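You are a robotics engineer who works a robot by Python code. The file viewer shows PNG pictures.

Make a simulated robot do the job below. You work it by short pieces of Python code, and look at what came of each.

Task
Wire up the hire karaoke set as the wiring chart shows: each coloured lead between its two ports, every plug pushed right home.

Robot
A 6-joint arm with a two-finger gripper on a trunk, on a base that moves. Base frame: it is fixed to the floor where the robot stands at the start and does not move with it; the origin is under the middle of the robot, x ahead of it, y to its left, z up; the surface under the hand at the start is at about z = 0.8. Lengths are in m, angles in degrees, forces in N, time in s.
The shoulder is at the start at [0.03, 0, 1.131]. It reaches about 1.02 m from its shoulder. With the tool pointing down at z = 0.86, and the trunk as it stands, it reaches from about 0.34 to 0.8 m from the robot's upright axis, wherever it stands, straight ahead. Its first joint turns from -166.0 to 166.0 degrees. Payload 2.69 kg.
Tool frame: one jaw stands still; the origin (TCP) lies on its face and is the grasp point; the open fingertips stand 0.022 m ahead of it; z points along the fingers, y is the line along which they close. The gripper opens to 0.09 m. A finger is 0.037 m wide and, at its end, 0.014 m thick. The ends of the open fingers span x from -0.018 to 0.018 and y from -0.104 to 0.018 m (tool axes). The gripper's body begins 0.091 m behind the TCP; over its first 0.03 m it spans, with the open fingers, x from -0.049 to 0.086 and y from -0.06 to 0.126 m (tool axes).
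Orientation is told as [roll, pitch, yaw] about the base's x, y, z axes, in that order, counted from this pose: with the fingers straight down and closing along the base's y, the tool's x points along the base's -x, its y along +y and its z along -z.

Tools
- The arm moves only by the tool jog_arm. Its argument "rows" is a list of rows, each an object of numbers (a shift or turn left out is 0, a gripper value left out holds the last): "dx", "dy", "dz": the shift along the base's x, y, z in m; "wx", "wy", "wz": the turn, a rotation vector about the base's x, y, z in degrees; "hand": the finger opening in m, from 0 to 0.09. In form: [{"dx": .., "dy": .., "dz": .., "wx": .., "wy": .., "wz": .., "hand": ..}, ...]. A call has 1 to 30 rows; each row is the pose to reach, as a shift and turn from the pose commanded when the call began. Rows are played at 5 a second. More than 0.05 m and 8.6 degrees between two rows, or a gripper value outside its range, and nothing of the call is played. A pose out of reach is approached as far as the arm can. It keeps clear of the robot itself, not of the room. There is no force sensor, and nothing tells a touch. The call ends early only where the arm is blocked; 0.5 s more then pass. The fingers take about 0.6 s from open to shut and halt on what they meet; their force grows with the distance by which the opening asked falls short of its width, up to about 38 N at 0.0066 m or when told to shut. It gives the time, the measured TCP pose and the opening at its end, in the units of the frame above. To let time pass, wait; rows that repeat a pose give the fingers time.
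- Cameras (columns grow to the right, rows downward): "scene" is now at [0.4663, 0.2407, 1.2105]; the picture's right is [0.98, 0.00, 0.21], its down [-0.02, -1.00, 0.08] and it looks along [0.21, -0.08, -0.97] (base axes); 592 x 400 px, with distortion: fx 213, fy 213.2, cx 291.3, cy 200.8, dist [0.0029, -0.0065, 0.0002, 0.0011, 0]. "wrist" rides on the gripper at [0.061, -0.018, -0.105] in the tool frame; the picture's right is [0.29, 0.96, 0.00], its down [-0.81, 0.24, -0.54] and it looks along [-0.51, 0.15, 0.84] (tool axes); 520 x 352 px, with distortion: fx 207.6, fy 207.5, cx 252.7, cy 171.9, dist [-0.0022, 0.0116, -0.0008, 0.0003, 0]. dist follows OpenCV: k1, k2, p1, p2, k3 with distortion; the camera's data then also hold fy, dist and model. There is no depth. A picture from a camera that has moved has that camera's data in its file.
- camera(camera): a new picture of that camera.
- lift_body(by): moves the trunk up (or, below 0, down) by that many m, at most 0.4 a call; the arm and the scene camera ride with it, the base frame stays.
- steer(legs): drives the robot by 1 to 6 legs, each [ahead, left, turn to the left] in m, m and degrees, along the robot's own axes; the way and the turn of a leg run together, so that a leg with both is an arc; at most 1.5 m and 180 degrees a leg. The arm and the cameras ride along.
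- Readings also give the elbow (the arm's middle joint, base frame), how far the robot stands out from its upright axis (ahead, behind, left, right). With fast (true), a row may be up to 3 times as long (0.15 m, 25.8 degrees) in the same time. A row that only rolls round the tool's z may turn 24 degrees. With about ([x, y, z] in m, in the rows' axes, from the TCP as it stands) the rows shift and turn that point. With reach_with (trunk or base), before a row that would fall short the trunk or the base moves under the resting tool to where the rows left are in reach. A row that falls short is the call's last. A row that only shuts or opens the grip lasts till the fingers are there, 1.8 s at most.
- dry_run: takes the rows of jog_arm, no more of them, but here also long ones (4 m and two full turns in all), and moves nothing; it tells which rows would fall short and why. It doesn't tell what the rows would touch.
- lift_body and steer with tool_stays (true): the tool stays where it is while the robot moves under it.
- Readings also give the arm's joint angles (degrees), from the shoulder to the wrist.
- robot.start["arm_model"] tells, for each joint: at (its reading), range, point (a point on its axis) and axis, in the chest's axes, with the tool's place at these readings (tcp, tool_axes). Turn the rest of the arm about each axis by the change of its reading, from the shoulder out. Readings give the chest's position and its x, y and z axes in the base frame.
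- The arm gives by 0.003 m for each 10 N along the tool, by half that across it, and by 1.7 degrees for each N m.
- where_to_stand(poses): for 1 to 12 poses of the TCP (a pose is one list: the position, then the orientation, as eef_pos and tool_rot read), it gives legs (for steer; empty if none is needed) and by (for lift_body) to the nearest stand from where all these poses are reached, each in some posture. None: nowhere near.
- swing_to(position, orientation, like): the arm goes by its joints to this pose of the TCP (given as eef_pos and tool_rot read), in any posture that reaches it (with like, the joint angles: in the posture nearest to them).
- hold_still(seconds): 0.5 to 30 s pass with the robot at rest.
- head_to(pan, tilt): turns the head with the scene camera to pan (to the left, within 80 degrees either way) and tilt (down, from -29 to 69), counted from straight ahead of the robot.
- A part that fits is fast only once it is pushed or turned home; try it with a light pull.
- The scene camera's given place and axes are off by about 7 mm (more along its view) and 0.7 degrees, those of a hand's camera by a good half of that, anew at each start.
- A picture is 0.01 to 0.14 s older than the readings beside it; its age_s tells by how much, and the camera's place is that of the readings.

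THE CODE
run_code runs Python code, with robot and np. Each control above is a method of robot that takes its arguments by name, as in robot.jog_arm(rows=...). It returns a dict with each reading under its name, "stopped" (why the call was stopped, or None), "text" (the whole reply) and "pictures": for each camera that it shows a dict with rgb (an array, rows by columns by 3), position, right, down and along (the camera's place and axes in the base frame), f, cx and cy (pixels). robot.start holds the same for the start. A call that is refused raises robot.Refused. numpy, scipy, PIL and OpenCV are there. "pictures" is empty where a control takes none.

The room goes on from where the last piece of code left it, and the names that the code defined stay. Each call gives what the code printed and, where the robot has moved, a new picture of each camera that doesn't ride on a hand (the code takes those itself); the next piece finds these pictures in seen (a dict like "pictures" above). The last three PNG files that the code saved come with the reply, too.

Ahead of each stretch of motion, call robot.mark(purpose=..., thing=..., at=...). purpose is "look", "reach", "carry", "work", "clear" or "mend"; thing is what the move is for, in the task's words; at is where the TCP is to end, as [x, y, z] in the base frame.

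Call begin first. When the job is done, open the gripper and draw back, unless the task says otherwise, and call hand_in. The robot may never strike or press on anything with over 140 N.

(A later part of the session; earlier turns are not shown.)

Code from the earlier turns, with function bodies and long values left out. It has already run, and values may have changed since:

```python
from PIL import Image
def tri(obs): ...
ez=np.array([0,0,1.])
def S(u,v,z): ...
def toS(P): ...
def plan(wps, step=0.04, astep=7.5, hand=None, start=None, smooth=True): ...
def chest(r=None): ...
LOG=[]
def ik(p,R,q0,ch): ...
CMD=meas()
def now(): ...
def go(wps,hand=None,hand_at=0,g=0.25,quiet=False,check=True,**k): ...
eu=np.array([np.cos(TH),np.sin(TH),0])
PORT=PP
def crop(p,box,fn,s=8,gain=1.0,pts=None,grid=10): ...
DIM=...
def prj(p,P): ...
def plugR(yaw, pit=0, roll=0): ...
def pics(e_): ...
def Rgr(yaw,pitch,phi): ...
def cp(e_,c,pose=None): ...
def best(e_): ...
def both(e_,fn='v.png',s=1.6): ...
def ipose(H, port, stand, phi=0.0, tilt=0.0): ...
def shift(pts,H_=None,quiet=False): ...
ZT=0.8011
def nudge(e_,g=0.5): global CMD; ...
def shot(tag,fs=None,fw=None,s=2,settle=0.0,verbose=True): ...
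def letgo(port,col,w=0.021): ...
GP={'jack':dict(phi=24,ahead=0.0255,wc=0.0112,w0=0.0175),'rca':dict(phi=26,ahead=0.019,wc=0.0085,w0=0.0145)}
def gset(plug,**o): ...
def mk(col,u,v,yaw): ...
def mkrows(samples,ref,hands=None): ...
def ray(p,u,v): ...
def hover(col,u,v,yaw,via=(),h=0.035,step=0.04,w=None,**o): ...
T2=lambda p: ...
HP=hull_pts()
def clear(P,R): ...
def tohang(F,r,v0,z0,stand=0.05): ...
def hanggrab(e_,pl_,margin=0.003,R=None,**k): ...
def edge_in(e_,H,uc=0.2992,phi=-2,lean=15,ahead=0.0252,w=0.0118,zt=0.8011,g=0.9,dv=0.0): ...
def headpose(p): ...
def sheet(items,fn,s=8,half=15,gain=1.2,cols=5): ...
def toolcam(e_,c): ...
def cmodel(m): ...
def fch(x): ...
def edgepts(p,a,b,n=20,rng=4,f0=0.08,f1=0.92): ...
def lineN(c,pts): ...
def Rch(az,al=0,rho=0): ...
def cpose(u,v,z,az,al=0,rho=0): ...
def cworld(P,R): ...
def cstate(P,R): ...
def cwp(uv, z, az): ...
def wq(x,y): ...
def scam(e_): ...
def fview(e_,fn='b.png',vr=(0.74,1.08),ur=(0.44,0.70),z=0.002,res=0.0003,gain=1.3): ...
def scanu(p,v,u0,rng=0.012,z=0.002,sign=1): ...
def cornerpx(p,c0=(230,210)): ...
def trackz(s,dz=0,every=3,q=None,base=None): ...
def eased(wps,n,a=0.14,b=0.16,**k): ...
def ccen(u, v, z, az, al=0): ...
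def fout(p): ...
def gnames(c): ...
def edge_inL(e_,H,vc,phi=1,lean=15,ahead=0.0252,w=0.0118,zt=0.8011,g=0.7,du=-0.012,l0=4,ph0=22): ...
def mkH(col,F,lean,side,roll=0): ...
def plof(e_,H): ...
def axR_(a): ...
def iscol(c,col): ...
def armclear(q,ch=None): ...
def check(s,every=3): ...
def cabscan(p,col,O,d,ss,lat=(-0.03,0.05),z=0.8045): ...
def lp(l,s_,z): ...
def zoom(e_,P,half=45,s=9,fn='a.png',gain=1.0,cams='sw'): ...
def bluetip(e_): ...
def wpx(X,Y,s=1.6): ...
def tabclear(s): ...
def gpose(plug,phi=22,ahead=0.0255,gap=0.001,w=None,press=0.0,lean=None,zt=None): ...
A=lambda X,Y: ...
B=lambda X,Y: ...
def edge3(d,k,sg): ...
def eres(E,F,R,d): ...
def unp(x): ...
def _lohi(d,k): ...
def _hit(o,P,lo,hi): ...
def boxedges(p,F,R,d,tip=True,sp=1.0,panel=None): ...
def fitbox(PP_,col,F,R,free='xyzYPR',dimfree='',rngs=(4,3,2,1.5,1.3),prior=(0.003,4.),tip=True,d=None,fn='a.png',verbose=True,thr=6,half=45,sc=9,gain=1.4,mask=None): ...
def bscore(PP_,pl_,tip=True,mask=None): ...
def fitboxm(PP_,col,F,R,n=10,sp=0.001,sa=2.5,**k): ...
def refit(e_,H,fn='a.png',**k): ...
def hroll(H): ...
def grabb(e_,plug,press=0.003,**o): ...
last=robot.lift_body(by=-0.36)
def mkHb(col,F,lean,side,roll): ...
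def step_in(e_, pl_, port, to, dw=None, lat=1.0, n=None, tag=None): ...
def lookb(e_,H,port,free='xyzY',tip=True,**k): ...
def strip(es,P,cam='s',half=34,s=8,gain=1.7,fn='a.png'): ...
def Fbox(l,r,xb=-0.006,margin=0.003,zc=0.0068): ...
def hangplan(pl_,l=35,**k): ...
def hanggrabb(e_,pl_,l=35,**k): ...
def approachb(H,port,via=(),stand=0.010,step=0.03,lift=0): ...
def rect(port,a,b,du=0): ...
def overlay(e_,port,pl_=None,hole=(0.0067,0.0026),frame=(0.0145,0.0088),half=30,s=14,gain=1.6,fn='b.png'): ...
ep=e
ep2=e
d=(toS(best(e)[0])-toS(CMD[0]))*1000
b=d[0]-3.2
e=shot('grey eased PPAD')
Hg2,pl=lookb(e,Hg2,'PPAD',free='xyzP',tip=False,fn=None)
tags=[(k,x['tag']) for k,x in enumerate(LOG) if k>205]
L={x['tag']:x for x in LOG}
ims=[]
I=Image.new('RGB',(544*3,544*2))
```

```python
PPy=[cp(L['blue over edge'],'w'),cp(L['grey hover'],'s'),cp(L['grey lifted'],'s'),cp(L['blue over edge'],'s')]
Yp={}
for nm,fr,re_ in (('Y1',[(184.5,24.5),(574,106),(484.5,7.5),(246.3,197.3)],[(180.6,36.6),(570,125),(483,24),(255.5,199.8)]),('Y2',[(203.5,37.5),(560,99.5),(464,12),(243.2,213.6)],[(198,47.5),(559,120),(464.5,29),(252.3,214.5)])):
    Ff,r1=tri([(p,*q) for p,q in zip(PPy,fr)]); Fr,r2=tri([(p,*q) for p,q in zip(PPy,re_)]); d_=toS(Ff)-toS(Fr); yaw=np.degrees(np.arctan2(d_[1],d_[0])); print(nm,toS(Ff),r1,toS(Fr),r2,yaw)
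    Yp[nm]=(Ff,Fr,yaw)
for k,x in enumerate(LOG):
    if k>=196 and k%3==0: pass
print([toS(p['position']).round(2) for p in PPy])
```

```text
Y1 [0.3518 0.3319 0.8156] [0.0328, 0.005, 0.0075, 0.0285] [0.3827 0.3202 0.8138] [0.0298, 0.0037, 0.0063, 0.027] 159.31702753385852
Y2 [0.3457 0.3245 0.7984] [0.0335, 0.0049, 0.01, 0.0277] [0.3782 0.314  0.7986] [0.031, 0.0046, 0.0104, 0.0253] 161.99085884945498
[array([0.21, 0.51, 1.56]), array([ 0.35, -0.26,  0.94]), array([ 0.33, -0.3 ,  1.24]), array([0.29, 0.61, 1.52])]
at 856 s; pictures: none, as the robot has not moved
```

```python
Yp={}
for nm,fr,re_ in (('Y1',[(203.5,37.5),(574,106),(484.5,7.5),(246.3,197.3)],[(198,47.5),(570,125),(483,24),(255.5,199.8)]),('Y2',[(184.5,24.5),(560,99.5),(464,12),(243.2,213.6)],[(180.6,36.6),(559,120),(464.5,29),(252.3,214.5)])):
    for sw in (0,):
        Ff,r1=tri([(p,*q) for p,q in zip(PPy[1:],fr[1:])]); Fr,r2=tri([(p,*q) for p,q in zip(PPy[1:],re_[1:])]); d_=toS(Ff)-toS(Fr); yaw=np.degrees(np.arctan2(d_[1],d_[0])); print(nm,toS(Ff),r1,toS(Fr),r2,yaw, prj(PPy[0],Ff).round(1))
    Yp[nm]=(Ff,Fr,yaw)
for nm in Yp:
    Ff,Fr,yaw=Yp[nm]; out=[]
    for ro in (0,30,60,90,-30,-60):
        q=fitbox(PPy[1:3],'yellow',Ff,plugR(yaw,0,ro),rngs=(2.5,1.8,1.3),prior=(0.004,8.),fn=None,verbose=False); out.append((bscore(PPy[1:3],q),ro,q))
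    out.sort(key=lambda r:-r[0]); print(nm,[(int(o[0]),o[1],o[2]['ypr'].round(0).tolist(),toS(o[2]['F']).round(4).tolist()) for o in out[:3]])
    Yp[nm+'f']=fitbox(PPy[1:3],'yellow',out[0][2]['F'],out[0][2]['R'],rngs=(1.5,1.3),prior=(0.004,8.),fn='a.png' if nm=='Y1' else 'b.png',half=22,sc=16)
```

```text
Y1 [0.3566 0.3582 0.8065] [0.0006, 0.0003, 0.0008] [0.3872 0.3449 0.8049] [0.0007, 0.0012, 0.0019] 156.47545159005747 [[203.8  37.5]]
Y2 [0.3414 0.2981 0.8058] [0.0006, 0.0008, 0.0007] [0.3732 0.2896 0.8056] [0.0006, 0.0009, 0.0009] 165.13068842719713 [[184.5  24.6]]
Y1 [(132, 0, [157.0, 0.0, -1.0], [0.3596, 0.3566, 0.8054]), (124, 60, [161.0, 3.0, 66.0], [0.3584, 0.3577, 0.8048]), (81, -60, [143.0, -7.0, -62.0], [0.3594, 0.3584, 0.8053])]
yellow F [0.3595 0.3565 0.8054] ypr [157.6  -0.1  -1.2] {} n [72, 63] med 0.16 sd [0.3 0.8 0.3 2.1 0.9 0.8]
Traceback (most recent call last):
  File "code391", line 6, in <module>
    for nm in Yp:
              ^^
RuntimeError: dictionary changed size during iteration
at 856 s; pictures: a.png
```

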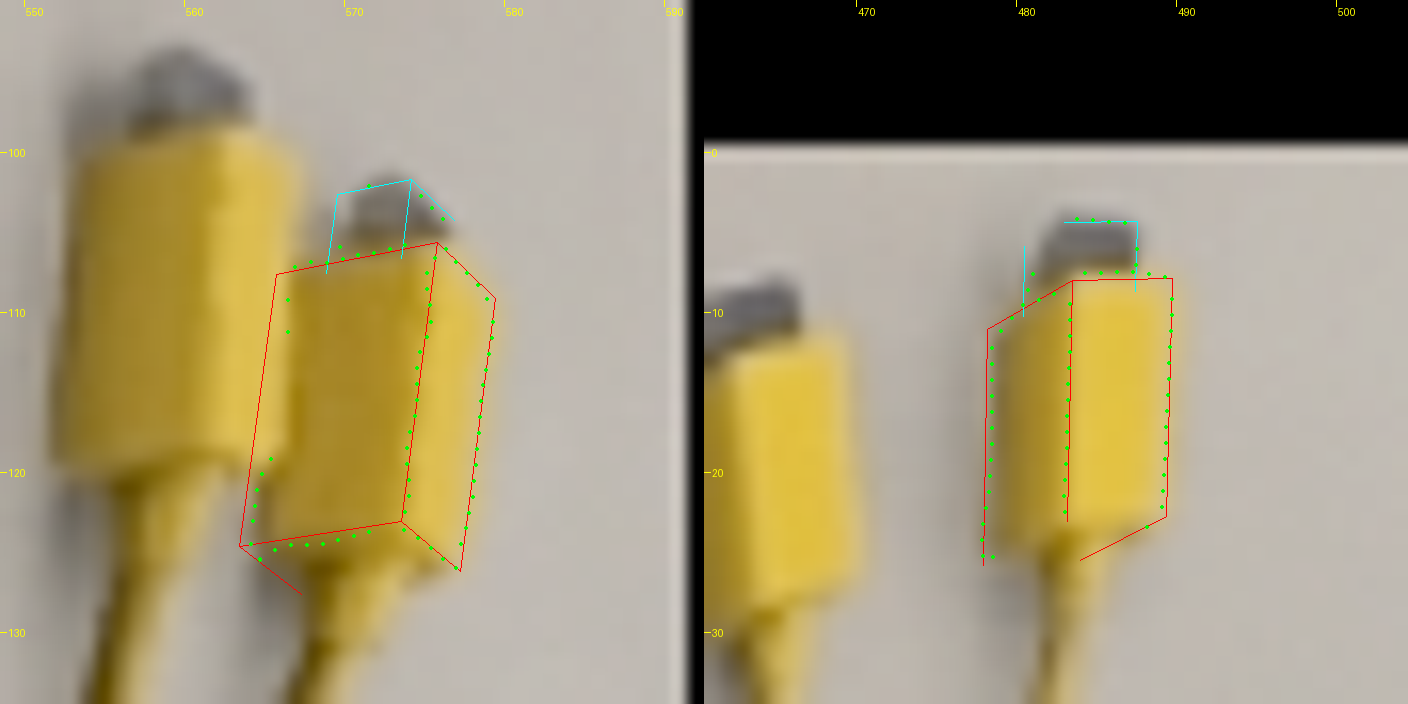

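```python
pa,pb=cp(L['blue over edge'],'s'),cp(L['grey over edge'],'s')
for a_,b_ in (((436,170),(416,254)),((423,246),(413,317)),((499,180),(467,271)),((472,268),(461,348))):
    X,r_=tri([(pa,*a_),(pb,*b_)]); print(toS(X).round(3),r_)
GP['hdmi']=dict(phi=14,ahead=0.0255,wc=0.017,w0=0.024,lean=15)
py1=mk('yellow',0.358,0.357,157); py2=mk('yellow',0.342,0.298,165)
def chat(ub,vb,zc):
    ch=chest(); return (S(ub,vb,zc)+(ch[0]-np.r_[last['robot x, y, heading'][:2],ch[0][2]])*np.array([1,1,0]),ch[1])
for ub,vb in ((0.04,0.0),(0.04,0.05),(0.03,0.10),(0.0,0.10)):
    ch=chat(ub,vb,0.99); print(ub,vb)
    for p_ in (py1,py2):
        G,G2,Rr,ax,g=gset(p_); q,er=ik(G2,Rr,np.array([-45,35,0,100,0,55,-120.]),ch); print('  grip',q.round(0),round(er,3),clear(G2,Rr),armclear(q,ch))
    Hy=dict(F=Rr.T@(p_['F']-G2),R=Rr.T@p_['R'],col='yellow')
    for port in ('PVID','SVID'):
        P,R=ipose(Hy,port,-0.009); q,er=ik(P,R,np.array([-30,40,0,70,0,50,25.]),ch); print('  ',port,q.round(0),round(er,3),clear(P,R),armclear(q,ch))
```

```text
[0.828 0.486 1.114] [0.0034, 0.0034]
[0.864 0.239 1.094] [0.0036, 0.0036]
[0.848 0.49  1.242] [0.0021, 0.0021]
[0.848 0.269 1.248] [0.0013, 0.0013]
0.04 0.0
  grip [ -52.   34.    0.  104.   10.   60. -118.] 0.0 ('chartfoot', np.float64(0.055), 'minz 0.874') ('chartlow', np.float64(0.152))
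  grip [ -49.   30.    0.  113.    6.   57. -126.] 0.0 ('chartfoot', np.float64(0.02), 'minz 0.874') ('chartlow', np.float64(0.122))
   PVID [-40.  46.   0.  58.   4.  57.  32.] 0.0 ('stack', np.float64(-0.004), 'minz 1.023') ('stack', np.float64(0.138))
   SVID [-42.  51.   0.  33.   3.  75.  35.] 0.0 ('stack', np.float64(0.053), 'minz 1.116') ('chart', np.float64(0.195))
0.04 0.05
  grip [ -48.   31.    0.  111.    8.   58. -121.] 0.0 ('chartfoot', np.float64(0.055), 'minz 0.874') ('chartlow', np.float64(0.152))
  grip [ -45.   27.    0.  119.    4.   55. -129.] 0.0 ('chartfoot', np.float64(0.02), 'minz 0.874') ('chartlow', np.float64(0.122))
   PVID [-36.  41.   0.  66.   6.  53.  27.] 0.0 ('stack', np.float64(-0.004), 'minz 1.023') ('stack', np.float64(0.138))
   SVID [-38.  43.   0.  48.   4.  69.  31.] 0.0 ('stack', np.float64(0.053), 'minz 1.116') ('stack', np.float64(0.218))
0.03 0.1
  grip [ -42.   29.    0.  115.    6.   56. -125.] 0.0 ('chartfoot', np.float64(0.055), 'minz 0.874') ('chartlow', np.float64(0.152))
  grip [ -39.   25.    0.  122.    2.   53. -134.] 0.0 ('chartfoot', np.float64(0.02), 'minz 0.874') ('chartlow', np.float64(0.122))
   PVID [-32.  39.   0.  70.   8.  52.  22.] 0.0 ('stack', np.float64(-0.004), 'minz 1.023') ('stack', np.float64(0.138))
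   SVID [-34.  40.   0.  54.   6.  67.  27.] 0.0 ('stack', np.float64(0.053), 'minz 1.116') ('stack', np.float64(0.218))
0.0 0.1
  grip [ -40.   31.    0.  110.    5.   58. -126.] 0.0 ('chartfoot', np.float64(0.055), 'minz 0.874') ('chartlow', np.float64(0.152))
  grip [ -37.   27.    0.  118.    1.   55. -135.] 0.0 ('chartfoot', np.float64(0.02), 'minz 0.874') ('chartlow', np.float64(0.122))
   PVID [-31.  44.   0.  61.   8.  56.  21.] 0.0 ('stack', np.float64(-0.004), 'minz 1.023') ('stack', np.float64(0.138))
   SVID [-33.  47.   0.  42.   6.  72.  26.] 0.0 ('stack', np.float64(0.053), 'minz 1.116') ('stack', np.float64(0.218))
at 856 s; pictures: none, as the robot has not moved
```

```python
ch=chest()
for p_ in (py1,py2):
    G,G2,Rr,ax,g=gset(p_); q,er=ik(G2,Rr,np.array([-10,25,0,130,0,45,-150.]),ch); Q=toS(G2+HP@Rr.T); print('  grip',toS(G2).round(3),q.round(0),round(er,3),'to axis',np.hypot(Q[:,0]-0.05,Q[:,1]-0.28).min().round(3))
for port in ('PVID','SVID'):
    P,R=ipose(Hy,port,-0.009); q,er=ik(P,R,np.array([-20,40,0,70,0,50,15.]),ch); print('  ',port,q.round(0),round(er,3))
G,G2,Rr,ax,g=gset(py1); t,R=now()
wps=[(t-R[:,2]*0.05-eu*0.02,R),(S(0.57,0.46,1.03),Rgr(15,22,3)),(S(0.45,0.43,1.02),Rgr(75,12,8)),(S(0.40,0.36,0.96),Rgr(135,13,13)),(G+ax*0.075,Rr),(G+ax*0.035,Rr)]
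s=plan(wps,step=0.04); check(s); ss=[s[int(i)] for i in np.linspace(0,len(s)-1,min(30,len(s)))]
print(robot.dry_run(rows=mkrows(ss+[],CMD))['text']); print(robot.dry_run(rows=mkrows(ss[:-1]+[(G2,Rr)],CMD))['text'])
```

```text
grip [0.379 0.342 0.825] [ -23.   20.    0.  131.   -2.   49. -139.] 0.0 to axis 0.269
  grip [0.365 0.286 0.825] [ -17.   18.    0.  136.   -9.   46. -147.] 0.0 to axis 0.274
   PVID [-17.  29.   0.  87.  15.  48.   2.] 0.0
   SVID [-20.  27.   0.  76.  12.  60.   9.] 0.0
26 rows; hand ('spkL', np.float64(0.04)) arm axis ('chartlow', np.float64(0.175)) q min [ -31.    2.    0.  101.  -26.   28. -139.] max [-20.  23.   0. 129.  17.  69.  43.] max step 14.0
every row is in reach
every row is in reach
at 856 s; pictures: scene
```

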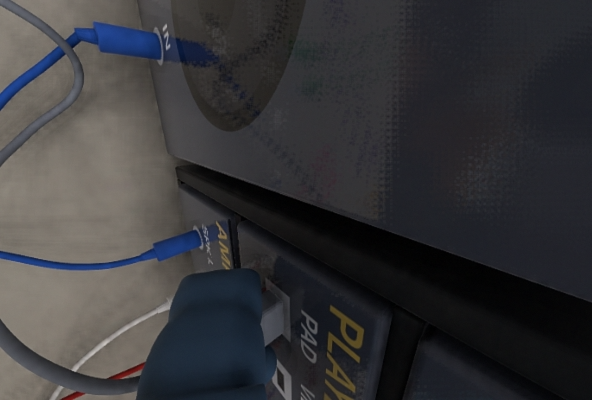

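```python
letgo('PPAD','grey',0.027)
t,R=now(); r0=(t-R[:,2]*0.03-eu*0.012+ez*0.008,R)
e,pl=hover('yellow',0.358,0.357,157,via=[r0,(S(0.58,0.46,1.04),Rgr(15,22,3)),(S(0.45,0.43,1.03),Rgr(75,12,8)),(S(0.40,0.36,0.96),Rgr(135,13,13))],h=0.035)
ey=e
ply=fitboxm(pics(e),'yellow',pl['F'],plugR(pl['ypr'][0]),dimfree='LrhTt',fn='b.png')
```

```text
t 863.3 uvz [0.3837 0.3482 0.8611] err mm [ 1.5 -0.7 -1. ] aerr 0.37 w 0.0237 q [-23.2, 16.0, 0.0, 129.1, -1.5, 55.4, -139.0] zc 0.9897
  reg {'s': [], 'w': []} rms 0.00 d [0. 0. 0.] vs cmd [ 1.2 -0.6 -0.3]
yellow F [0.359  0.3584 0.8069] ypr [155.9   0.    0. ] tip [0.3511 0.362  0.8069] {} n [(63, 38), (95, 23)] med 0.13
  scores [246, 243, 240, 239, 239, 239, 239, 238, 238, 216]
yellow F [0.3582 0.3587 0.807 ] ypr [155.7   0.2  -1.2] {'L': np.float64(31.43), 'r': np.float64(9.59), 'h': np.float64(4.7), 'T': np.float64(8.61), 't': np.float64(6.72)} n [154, 144] med 0.10 sd [0.1 0.1 0.2 0.2 0.5 0.5 0.2 0.1 0.1 0.2 0.1]
at 863 s; pictures: scene, v.png, a.png, b.png
```

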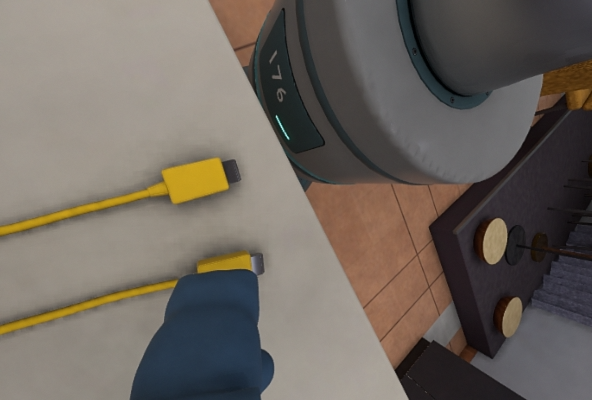

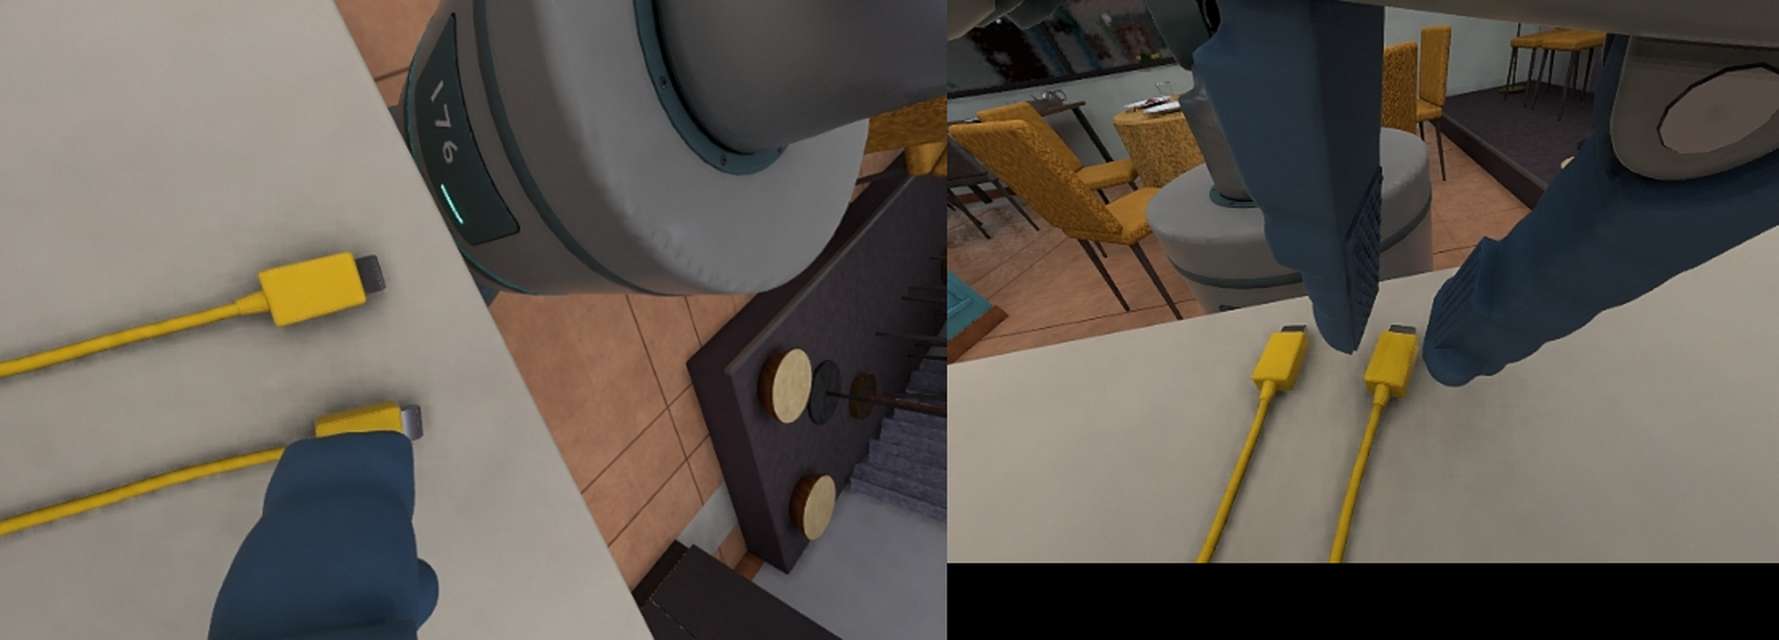

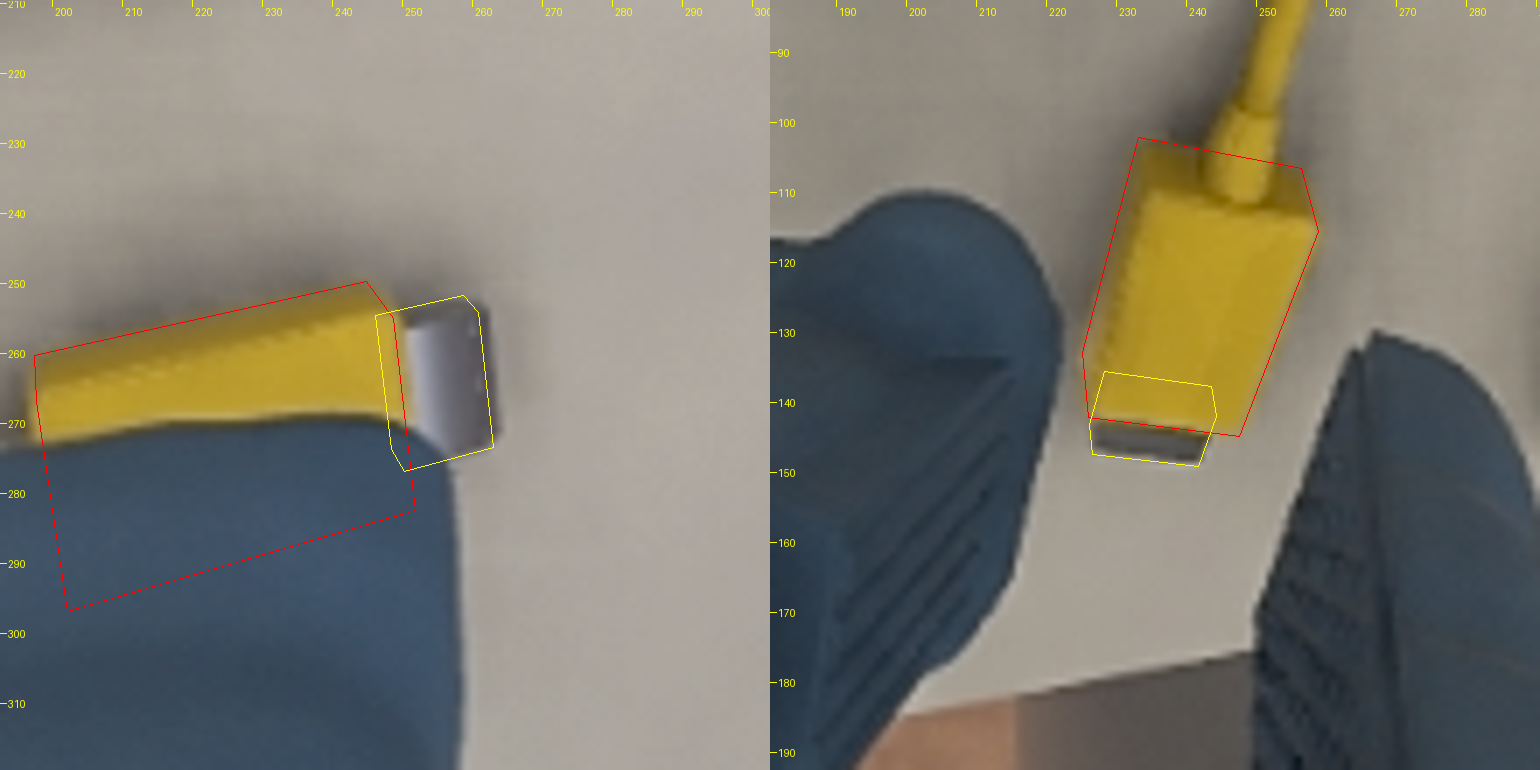

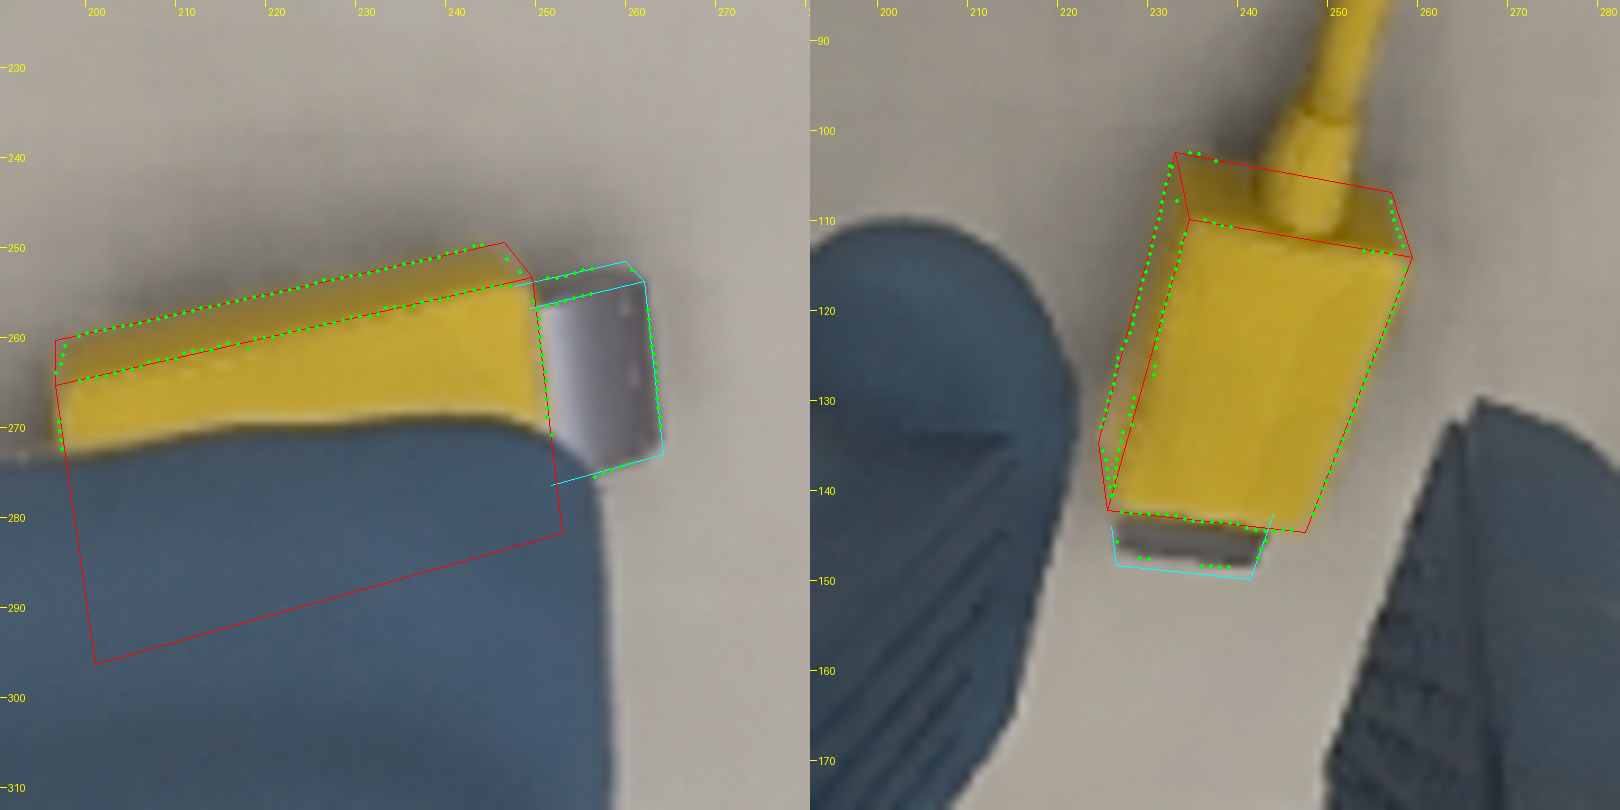

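```python
DIM['hdmi'].update(L=0.031,r=0.0097,h=0.005,T=0.0088,t=0.0068,k=0.0021)
GP['hdmi']=dict(GP['usb'])
ply=fitbox(pics(ey),'yellow',ply['F'],plugR(155.7),free='xyzY',rngs=(1.5,1.3),fn=None)
py2=fitboxm(pics(ey),'yellow',S(0.343,0.298,0.8065),plugR(165),free='xyzY',fn='b.png',sp=0.0015)
p_=mk('yellow',*toS(ply['F'])[:2],ply['ypr'][0]); p_['F']=p_['F']+ez*0.0004
e,Hy,pl=grabb(ey,p_,press=0.0033,zt=ZT+0.0004,lean=15.5)
```

```text
yellow F [0.3582 0.3588 0.8067] ypr [155.7  -0.    0. ] {} n [146, 152] med 0.27 sd [0.1 0.1 0.1 0.3]
  scores [315, 315, 315, 315, 255, 255, 254, 237, 199, 133]
yellow F [0.3416 0.2982 0.8069] ypr [166.  -0.   0.] {} n [187, 137] med 0.16 sd [0.1 0.1 0.1 0.2]
t 865.6 uvz [0.3798 0.3414 0.8254] err mm [ 0.7 -1.7  3.2] aerr 0.14 w 0.0184 q [-22.1, 20.3, 0.0, 131.0, -1.2, 49.3, -138.7] zc 0.9905
  reg {'s': [], 'w': []} rms 0.00 d [0. 0. 0.] vs cmd [ 0.8 -1.1  2.9]
  scores [197, 197, 197, 192, 156, 153, 125, 101]
yellow F [0.359  0.3587 0.8077] ypr [154.2   1.9  -1.9] {} n [95, 111] med 0.16 sd [0.1 0.1 0.1 0.3 0.4 0.6]
  in tool F [-21.  -10.6  21.7] lean 13.3 side -0.9 roll -15.9
  G2 z 0.8255 tcp z 0.8251
at 866 s; pictures: scene, b.png, v.png, a.png
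```

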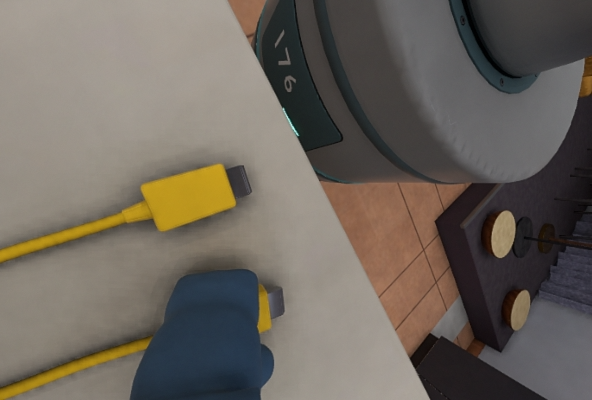

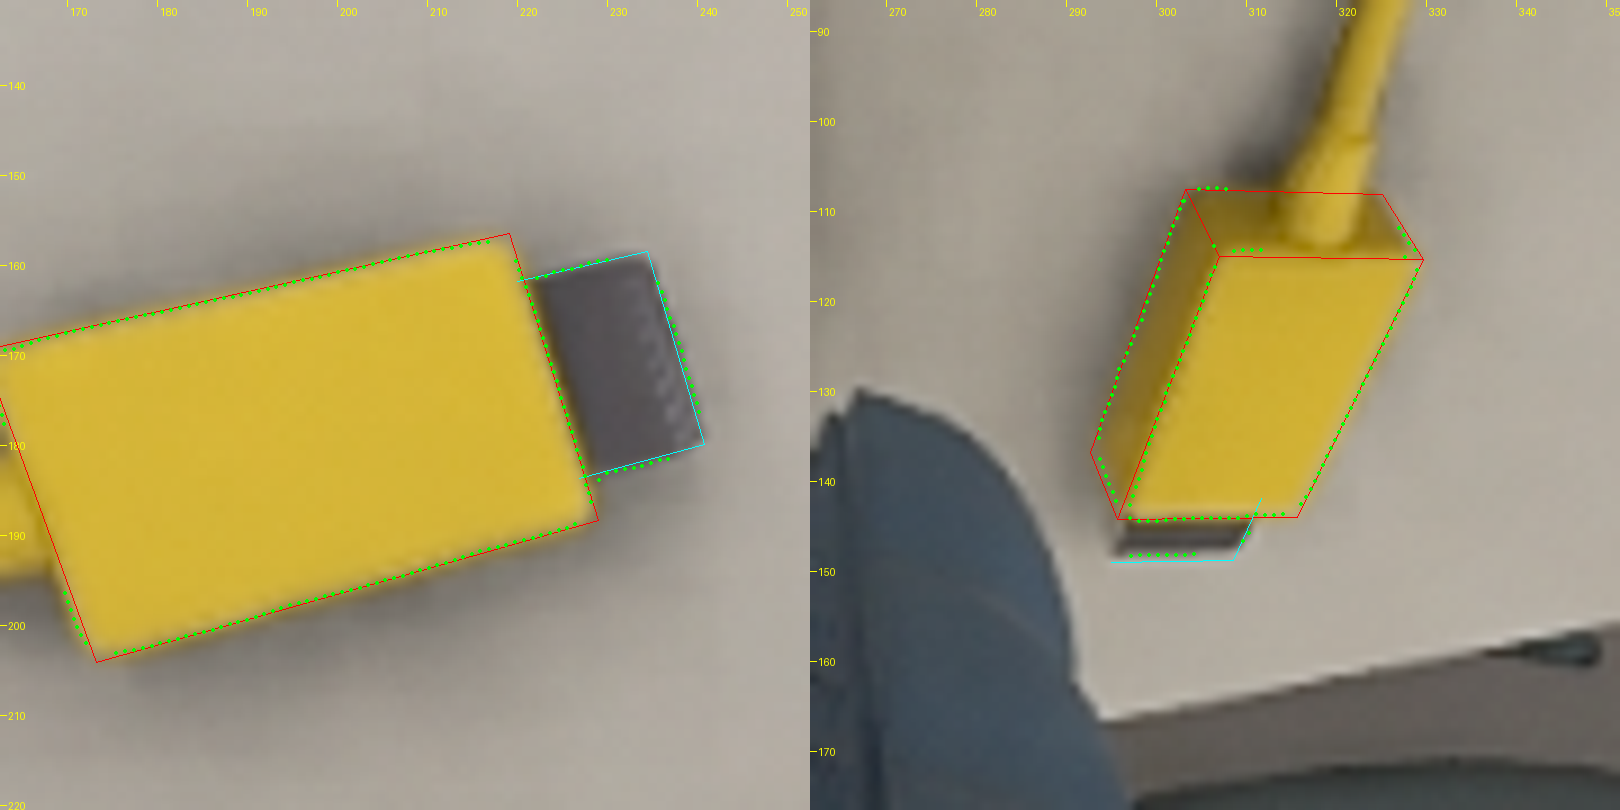

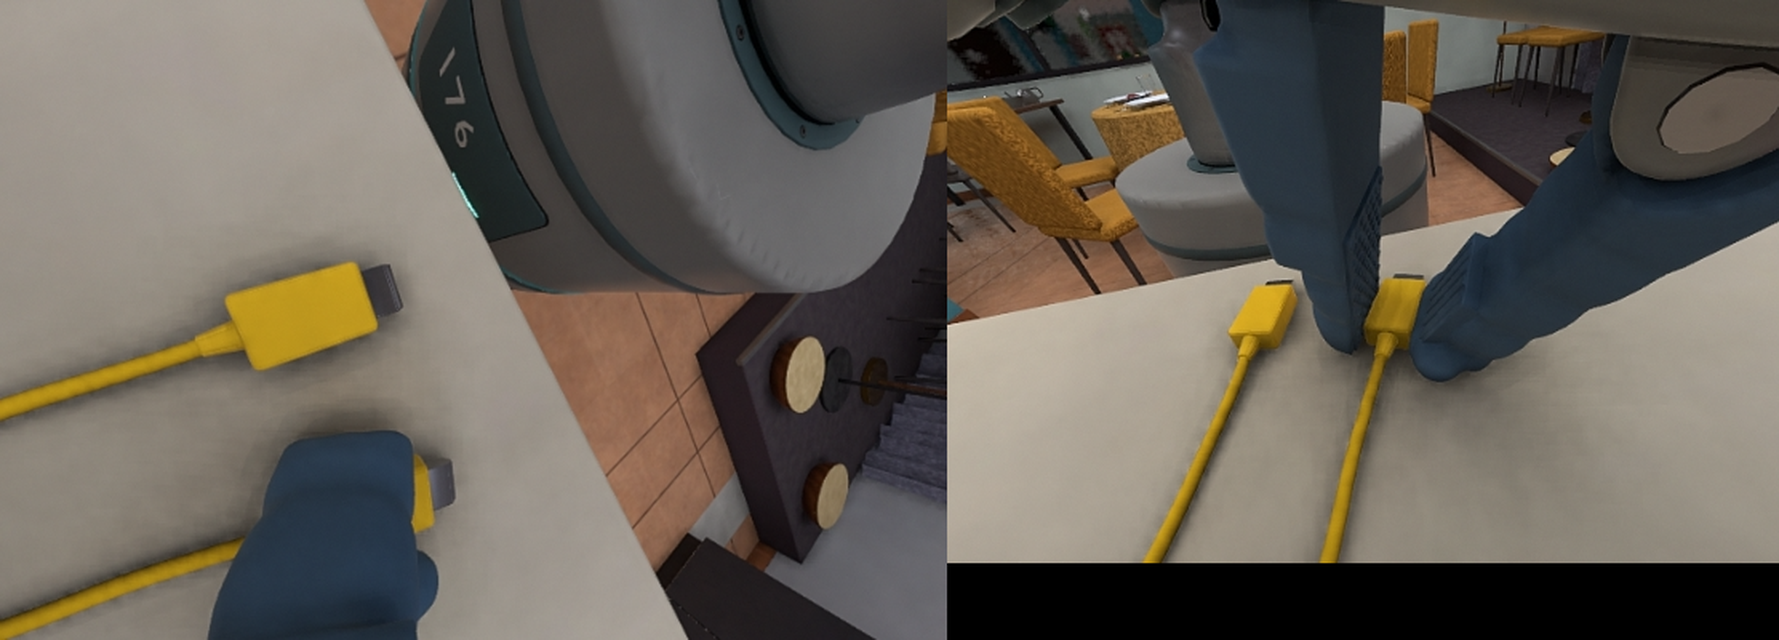

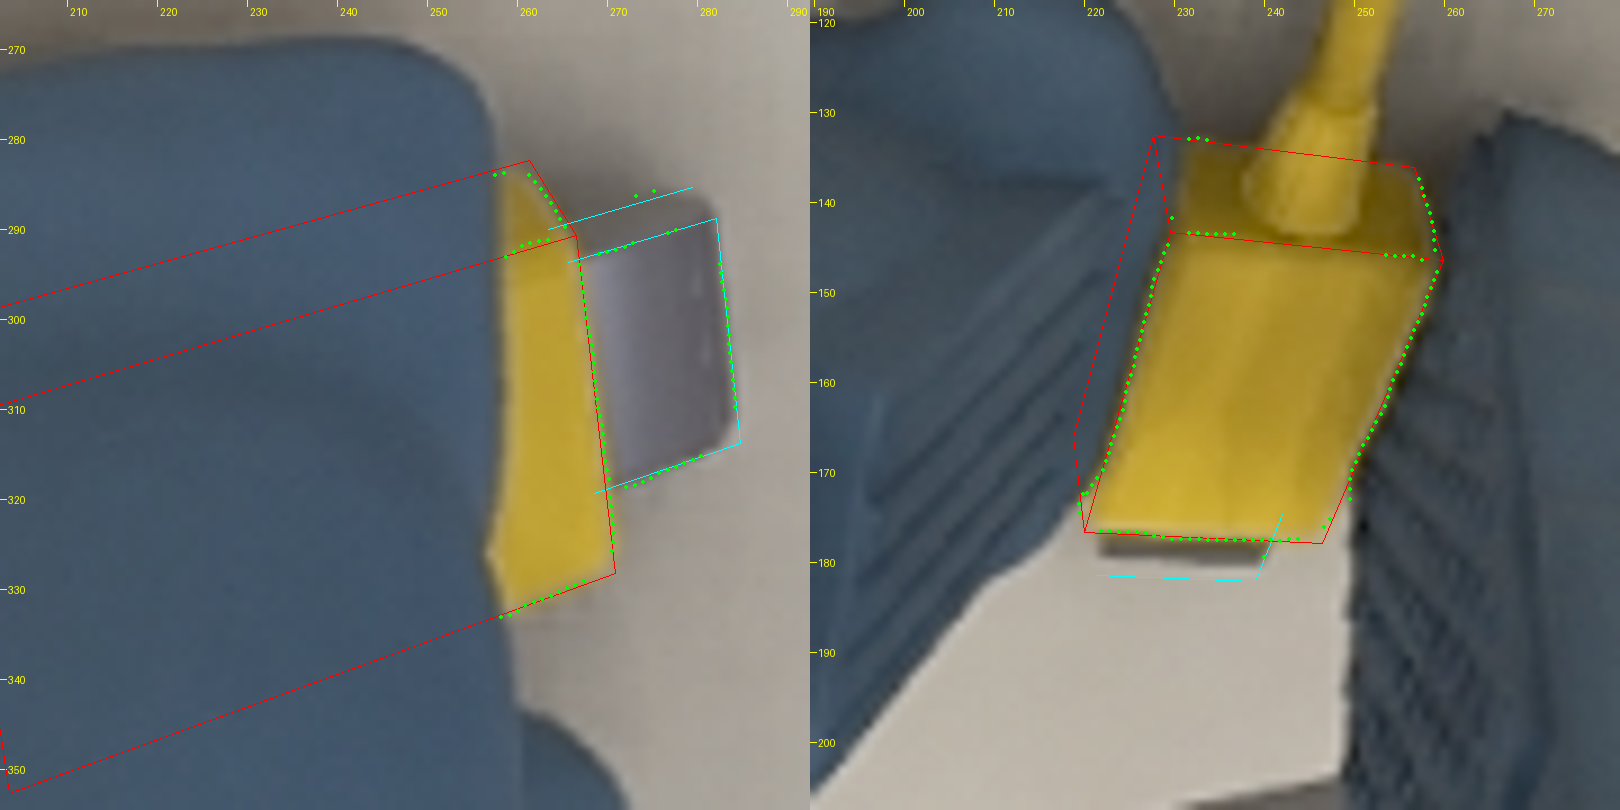

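```python
Hy=mkHb('yellow',(-21.1,-10.7,21.7),14.3,-0.8,-15.3)
nudge(e,1.0); t,R=now()
robot.mark(purpose='carry',thing='yellow lead to PLAYER VIDEO',at=ipose(Hy,'PVID',0.010)[0].tolist())
wps=[(t+ez*0.025,R),(S(0.355,0.45,0.875),Rgr(135,14,13)),(S(0.345,0.57,0.93),Rgr(108,14,12)),(S(0.375,0.655,1.02),Rgr(78,14,12))]
s=plan(wps,step=0.027,astep=6); check(s)
go(wps,step=0.027,astep=6,g=0)
e=shot('yellow out',settle=0.3); both(e); Hy2,pl=lookb(e,Hy,'PVID',free='xyzYPR'); print(e['width'])
```

```text
17 rows; hand ('chartfoot', np.float64(0.06)) arm axis ('chartlow', np.float64(0.155)) q min [ -52.   10.    0.  108.   -1.   52. -139.] max [-22.  19.   0. 130.  22.  59. -43.] max step 8.0
t 869.5 uvz [0.3745 0.6556 1.0154] err mm [-0.5  0.6 -4.6] aerr 0.26 w 0.0184 q [-51.8, 9.8, 0.0, 108.2, 21.0, 58.4, -43.3] zc 0.9904
  reg {'s': [], 'w': []} rms 0.00 d [0. 0. 0.] vs cmd [-0.2 -0.2 -4.4]
yellow F [0.3868 0.6782 0.9976] ypr [78.3 -2.4 -0.7] {} n [100, 82] med 0.13 sd [0.1 0.1 0.1 0.3 0.5 0.6]
  in tool F [-20.8 -10.6  21.8] lean 16.5 side -0.3 roll -12.9
  tip-port [-355.5  278.3   41. ]  face-port [-357.3  269.7   41.4] ypr [78.3 -2.4 -0.7]
0.0184
at 870 s; pictures: scene, v.png, a.png
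```

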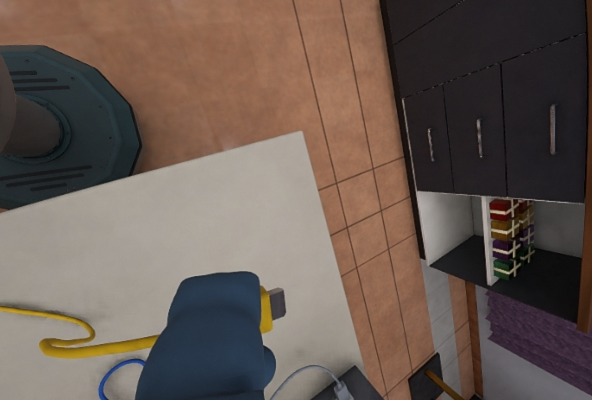

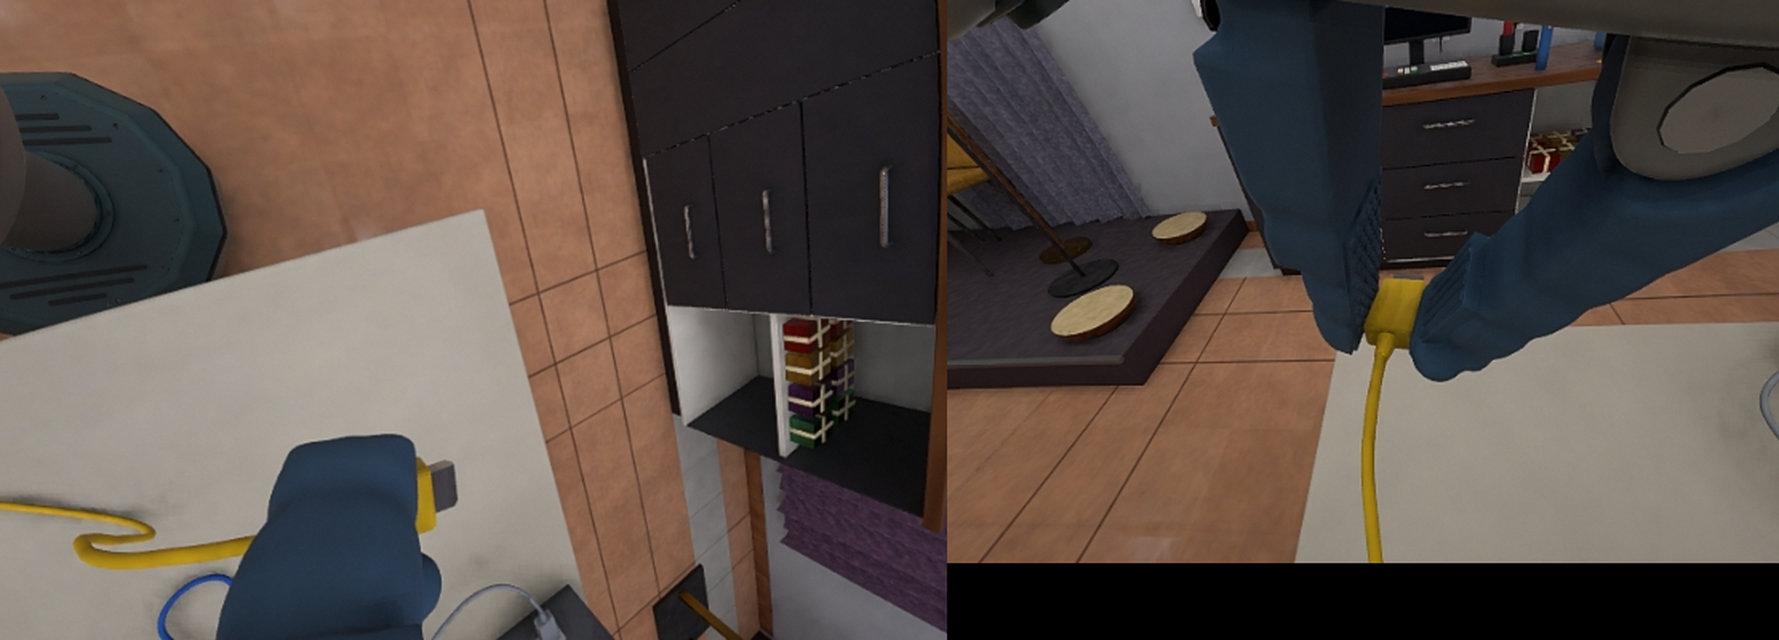

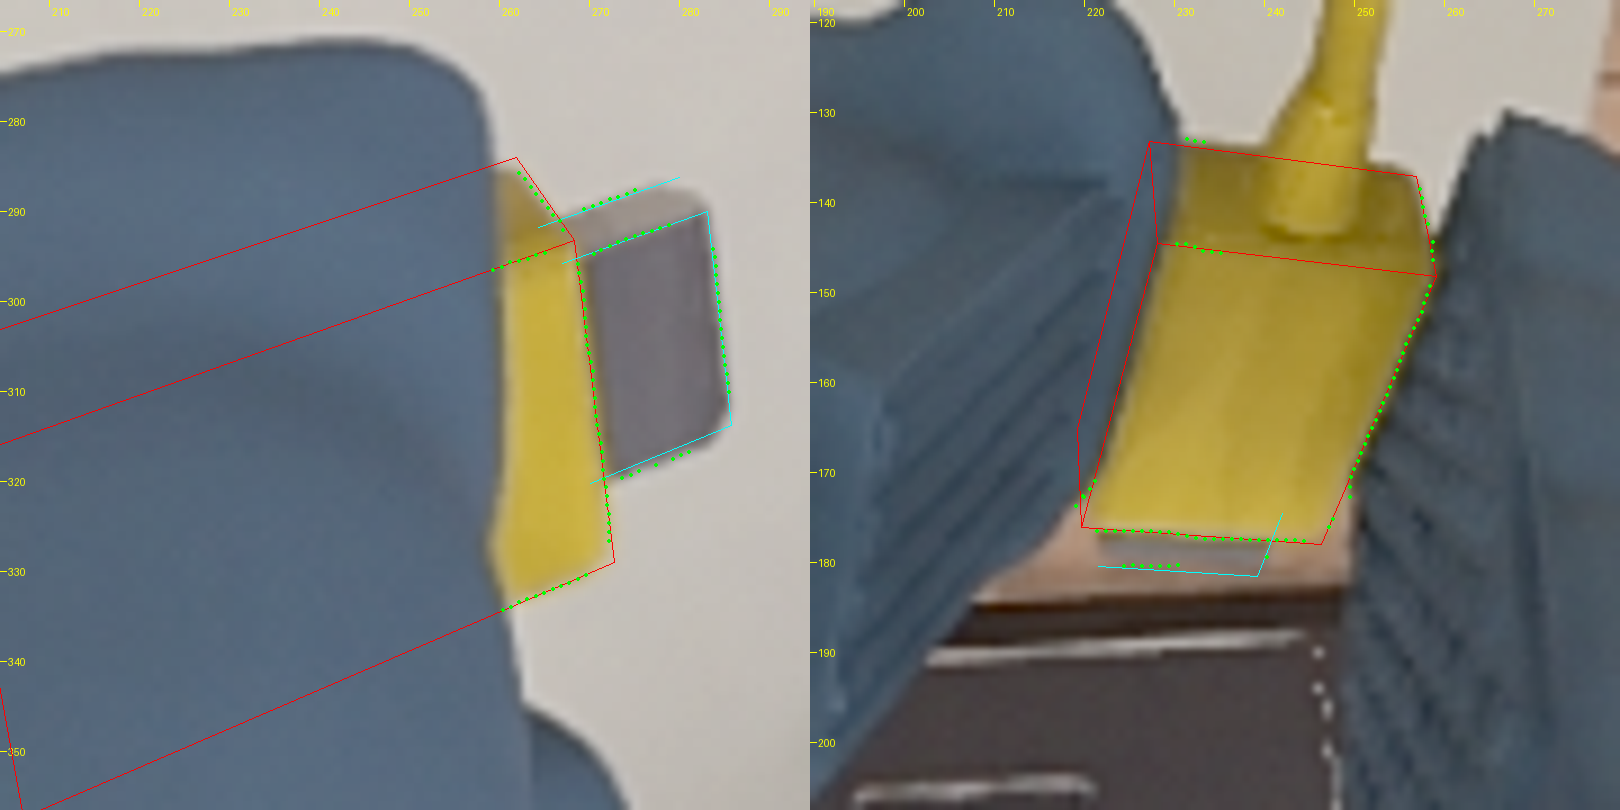

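```python
p=cp(e,'s')
for px_ in [(0,307),(50,313),(80,322),(93,333)]:
    o,d=ray(p,*px_); print(px_,toS(o+d*(0.804-o[2])/d[2]).round(3))
Hy=mkHb('yellow',(-21.0,-10.6,21.7),15.0,-0.5,-14.5)
P,R=ipose(Hy,'PVID',0.010); print(toS(P))
via=[(S(0.46,0.58,1.06),Rgr(40,14,13)),(S(0.58,0.46,1.03),Rgr(8,15,14))]
s=plan(via+[(P-eu*0.025+S(0,0,0.004),R),(P,R)],step=0.03); check(s); print(clear(*ipose(Hy,'PVID',-0.0088)))
```

```text
(0, 307) [0.381 0.449 0.804]
(50, 313) [0.407 0.481 0.804]
(80, 322) [0.43  0.498 0.804]
(93, 333) [0.449 0.503 0.804]
[0.6993 0.4147 0.9738]
18 rows; hand ('stack', np.float64(0.016)) arm axis ('stack', np.float64(0.15)) q min [-50.   6.   0.  91.  16.  45. -41.] max [-17.  27.   0. 108.  21.  59.   0.] max step 5.0
('stack', np.float64(-0.003), 'minz 1.022')
at 870 s; pictures: none, as the robot has not moved
```

```python
go([(S(0.44,0.57,1.06),Rgr(45,12,12)),(S(0.50,0.47,1.07),Rgr(18,10,10))],step=0.03,g=0)
e=shot('yellow mid',settle=0.2); both(e)
```

```text
t 872.7 uvz [0.5006 0.4711 1.0667] err mm [ 0.6  1.1 -3.3] aerr 0.21 w 0.0184 q [-28.7, 2.4, 0.0, 108.2, 10.8, 59.2, -1.2] zc 0.99
  reg {'s': ['PVID', 'SVID'], 'w': []} rms 0.04 d [ 0.3  0.3 -0.4] vs cmd [ 0.9  1.4 -3.6]
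at 873 s; pictures: scene, v.png
```

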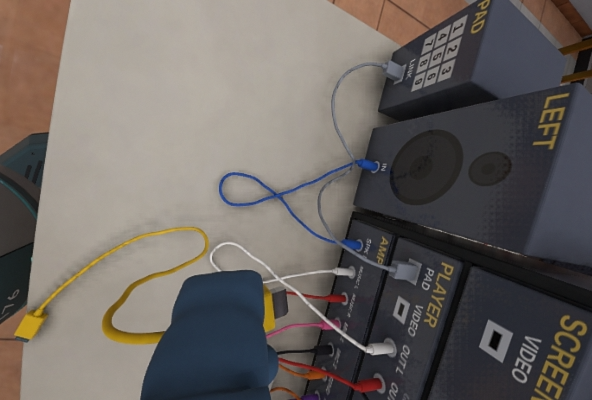

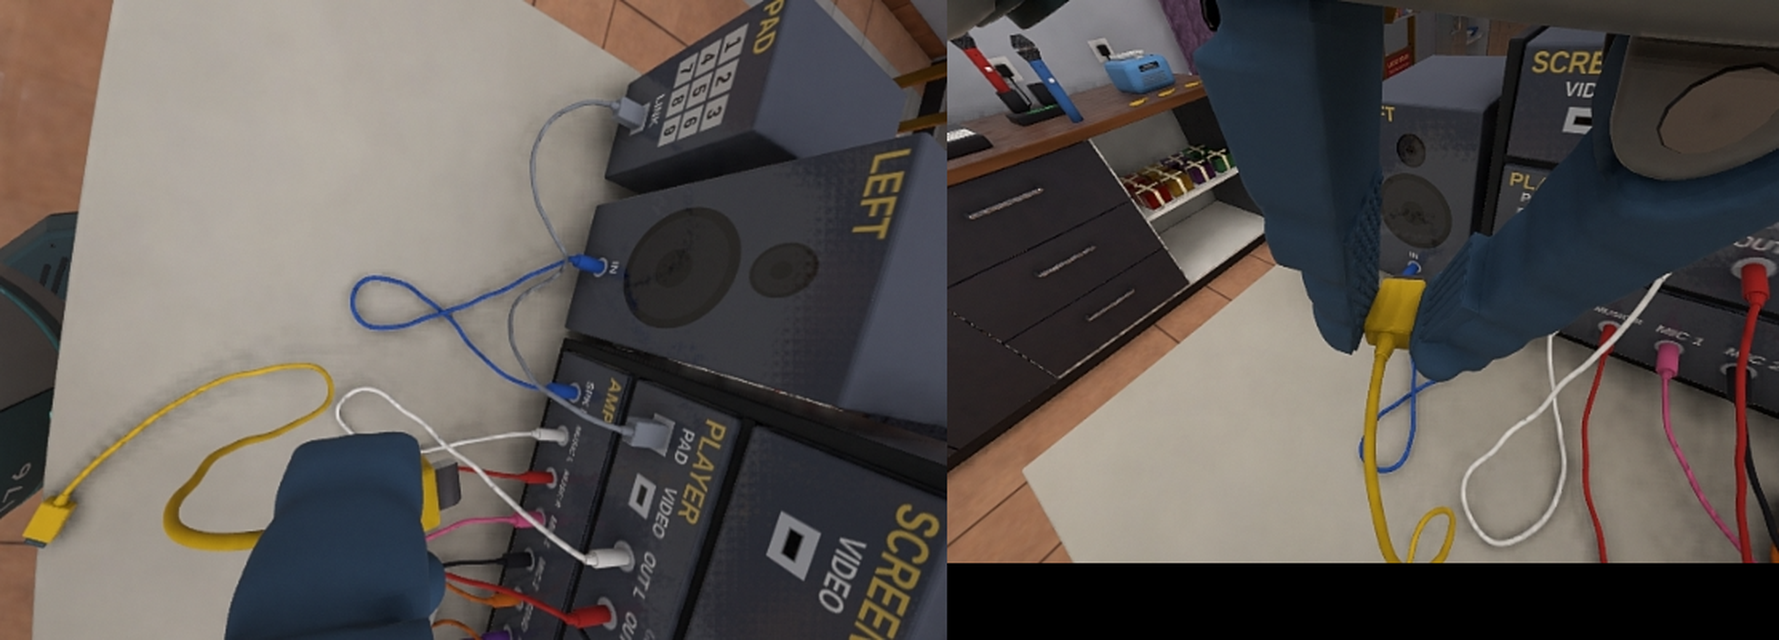

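```python
p=cp(e,'s')
for px_ in [(24,337),(38,316)]:
    o,d=ray(p,*px_); print(px_,toS(o+d*(0.808-o[2])/d[2]).round(3))
e,Hy2,pl=approachb(Hy,'PVID',via=[(S(0.61,0.43,1.02),Rgr(4,15,14))])
overlay(e,'PVID',pl,hole=(0.0075,0.0028),frame=(0.0153,0.009),half=36,s=12)
```

```text
(24, 337) [0.302 0.263 0.808]
(38, 316) [0.314 0.293 0.808]
t 875.4 uvz [0.6997 0.4188 0.9698] err mm [ 0.3  4.1 -4. ] aerr 0.46 w 0.0184 q [-17.3, 26.1, 0.0, 92.2, 16.0, 45.4, 0.6] zc 0.9904
  reg {'s': [], 'w': []} rms 0.00 d [0. 0. 0.] vs cmd [-0.6  4.1 -3.8]
yellow F [0.7245 0.4128 0.9521] ypr [ 0.3 -0.1 -0.3] {} n [97, 86] med 0.15 sd [0.1 0.1 0.1 0.4]
  in tool F [-20.7 -10.6  21.9] lean 15.0 side -0.5 roll -14.5
  tip-port [-10.8   4.4  -4.1]  face-port [-19.6   4.3  -4.1] ypr [ 0.3 -0.1 -0.3]
at 875 s; pictures: scene, v.png, a.png, b.png
```

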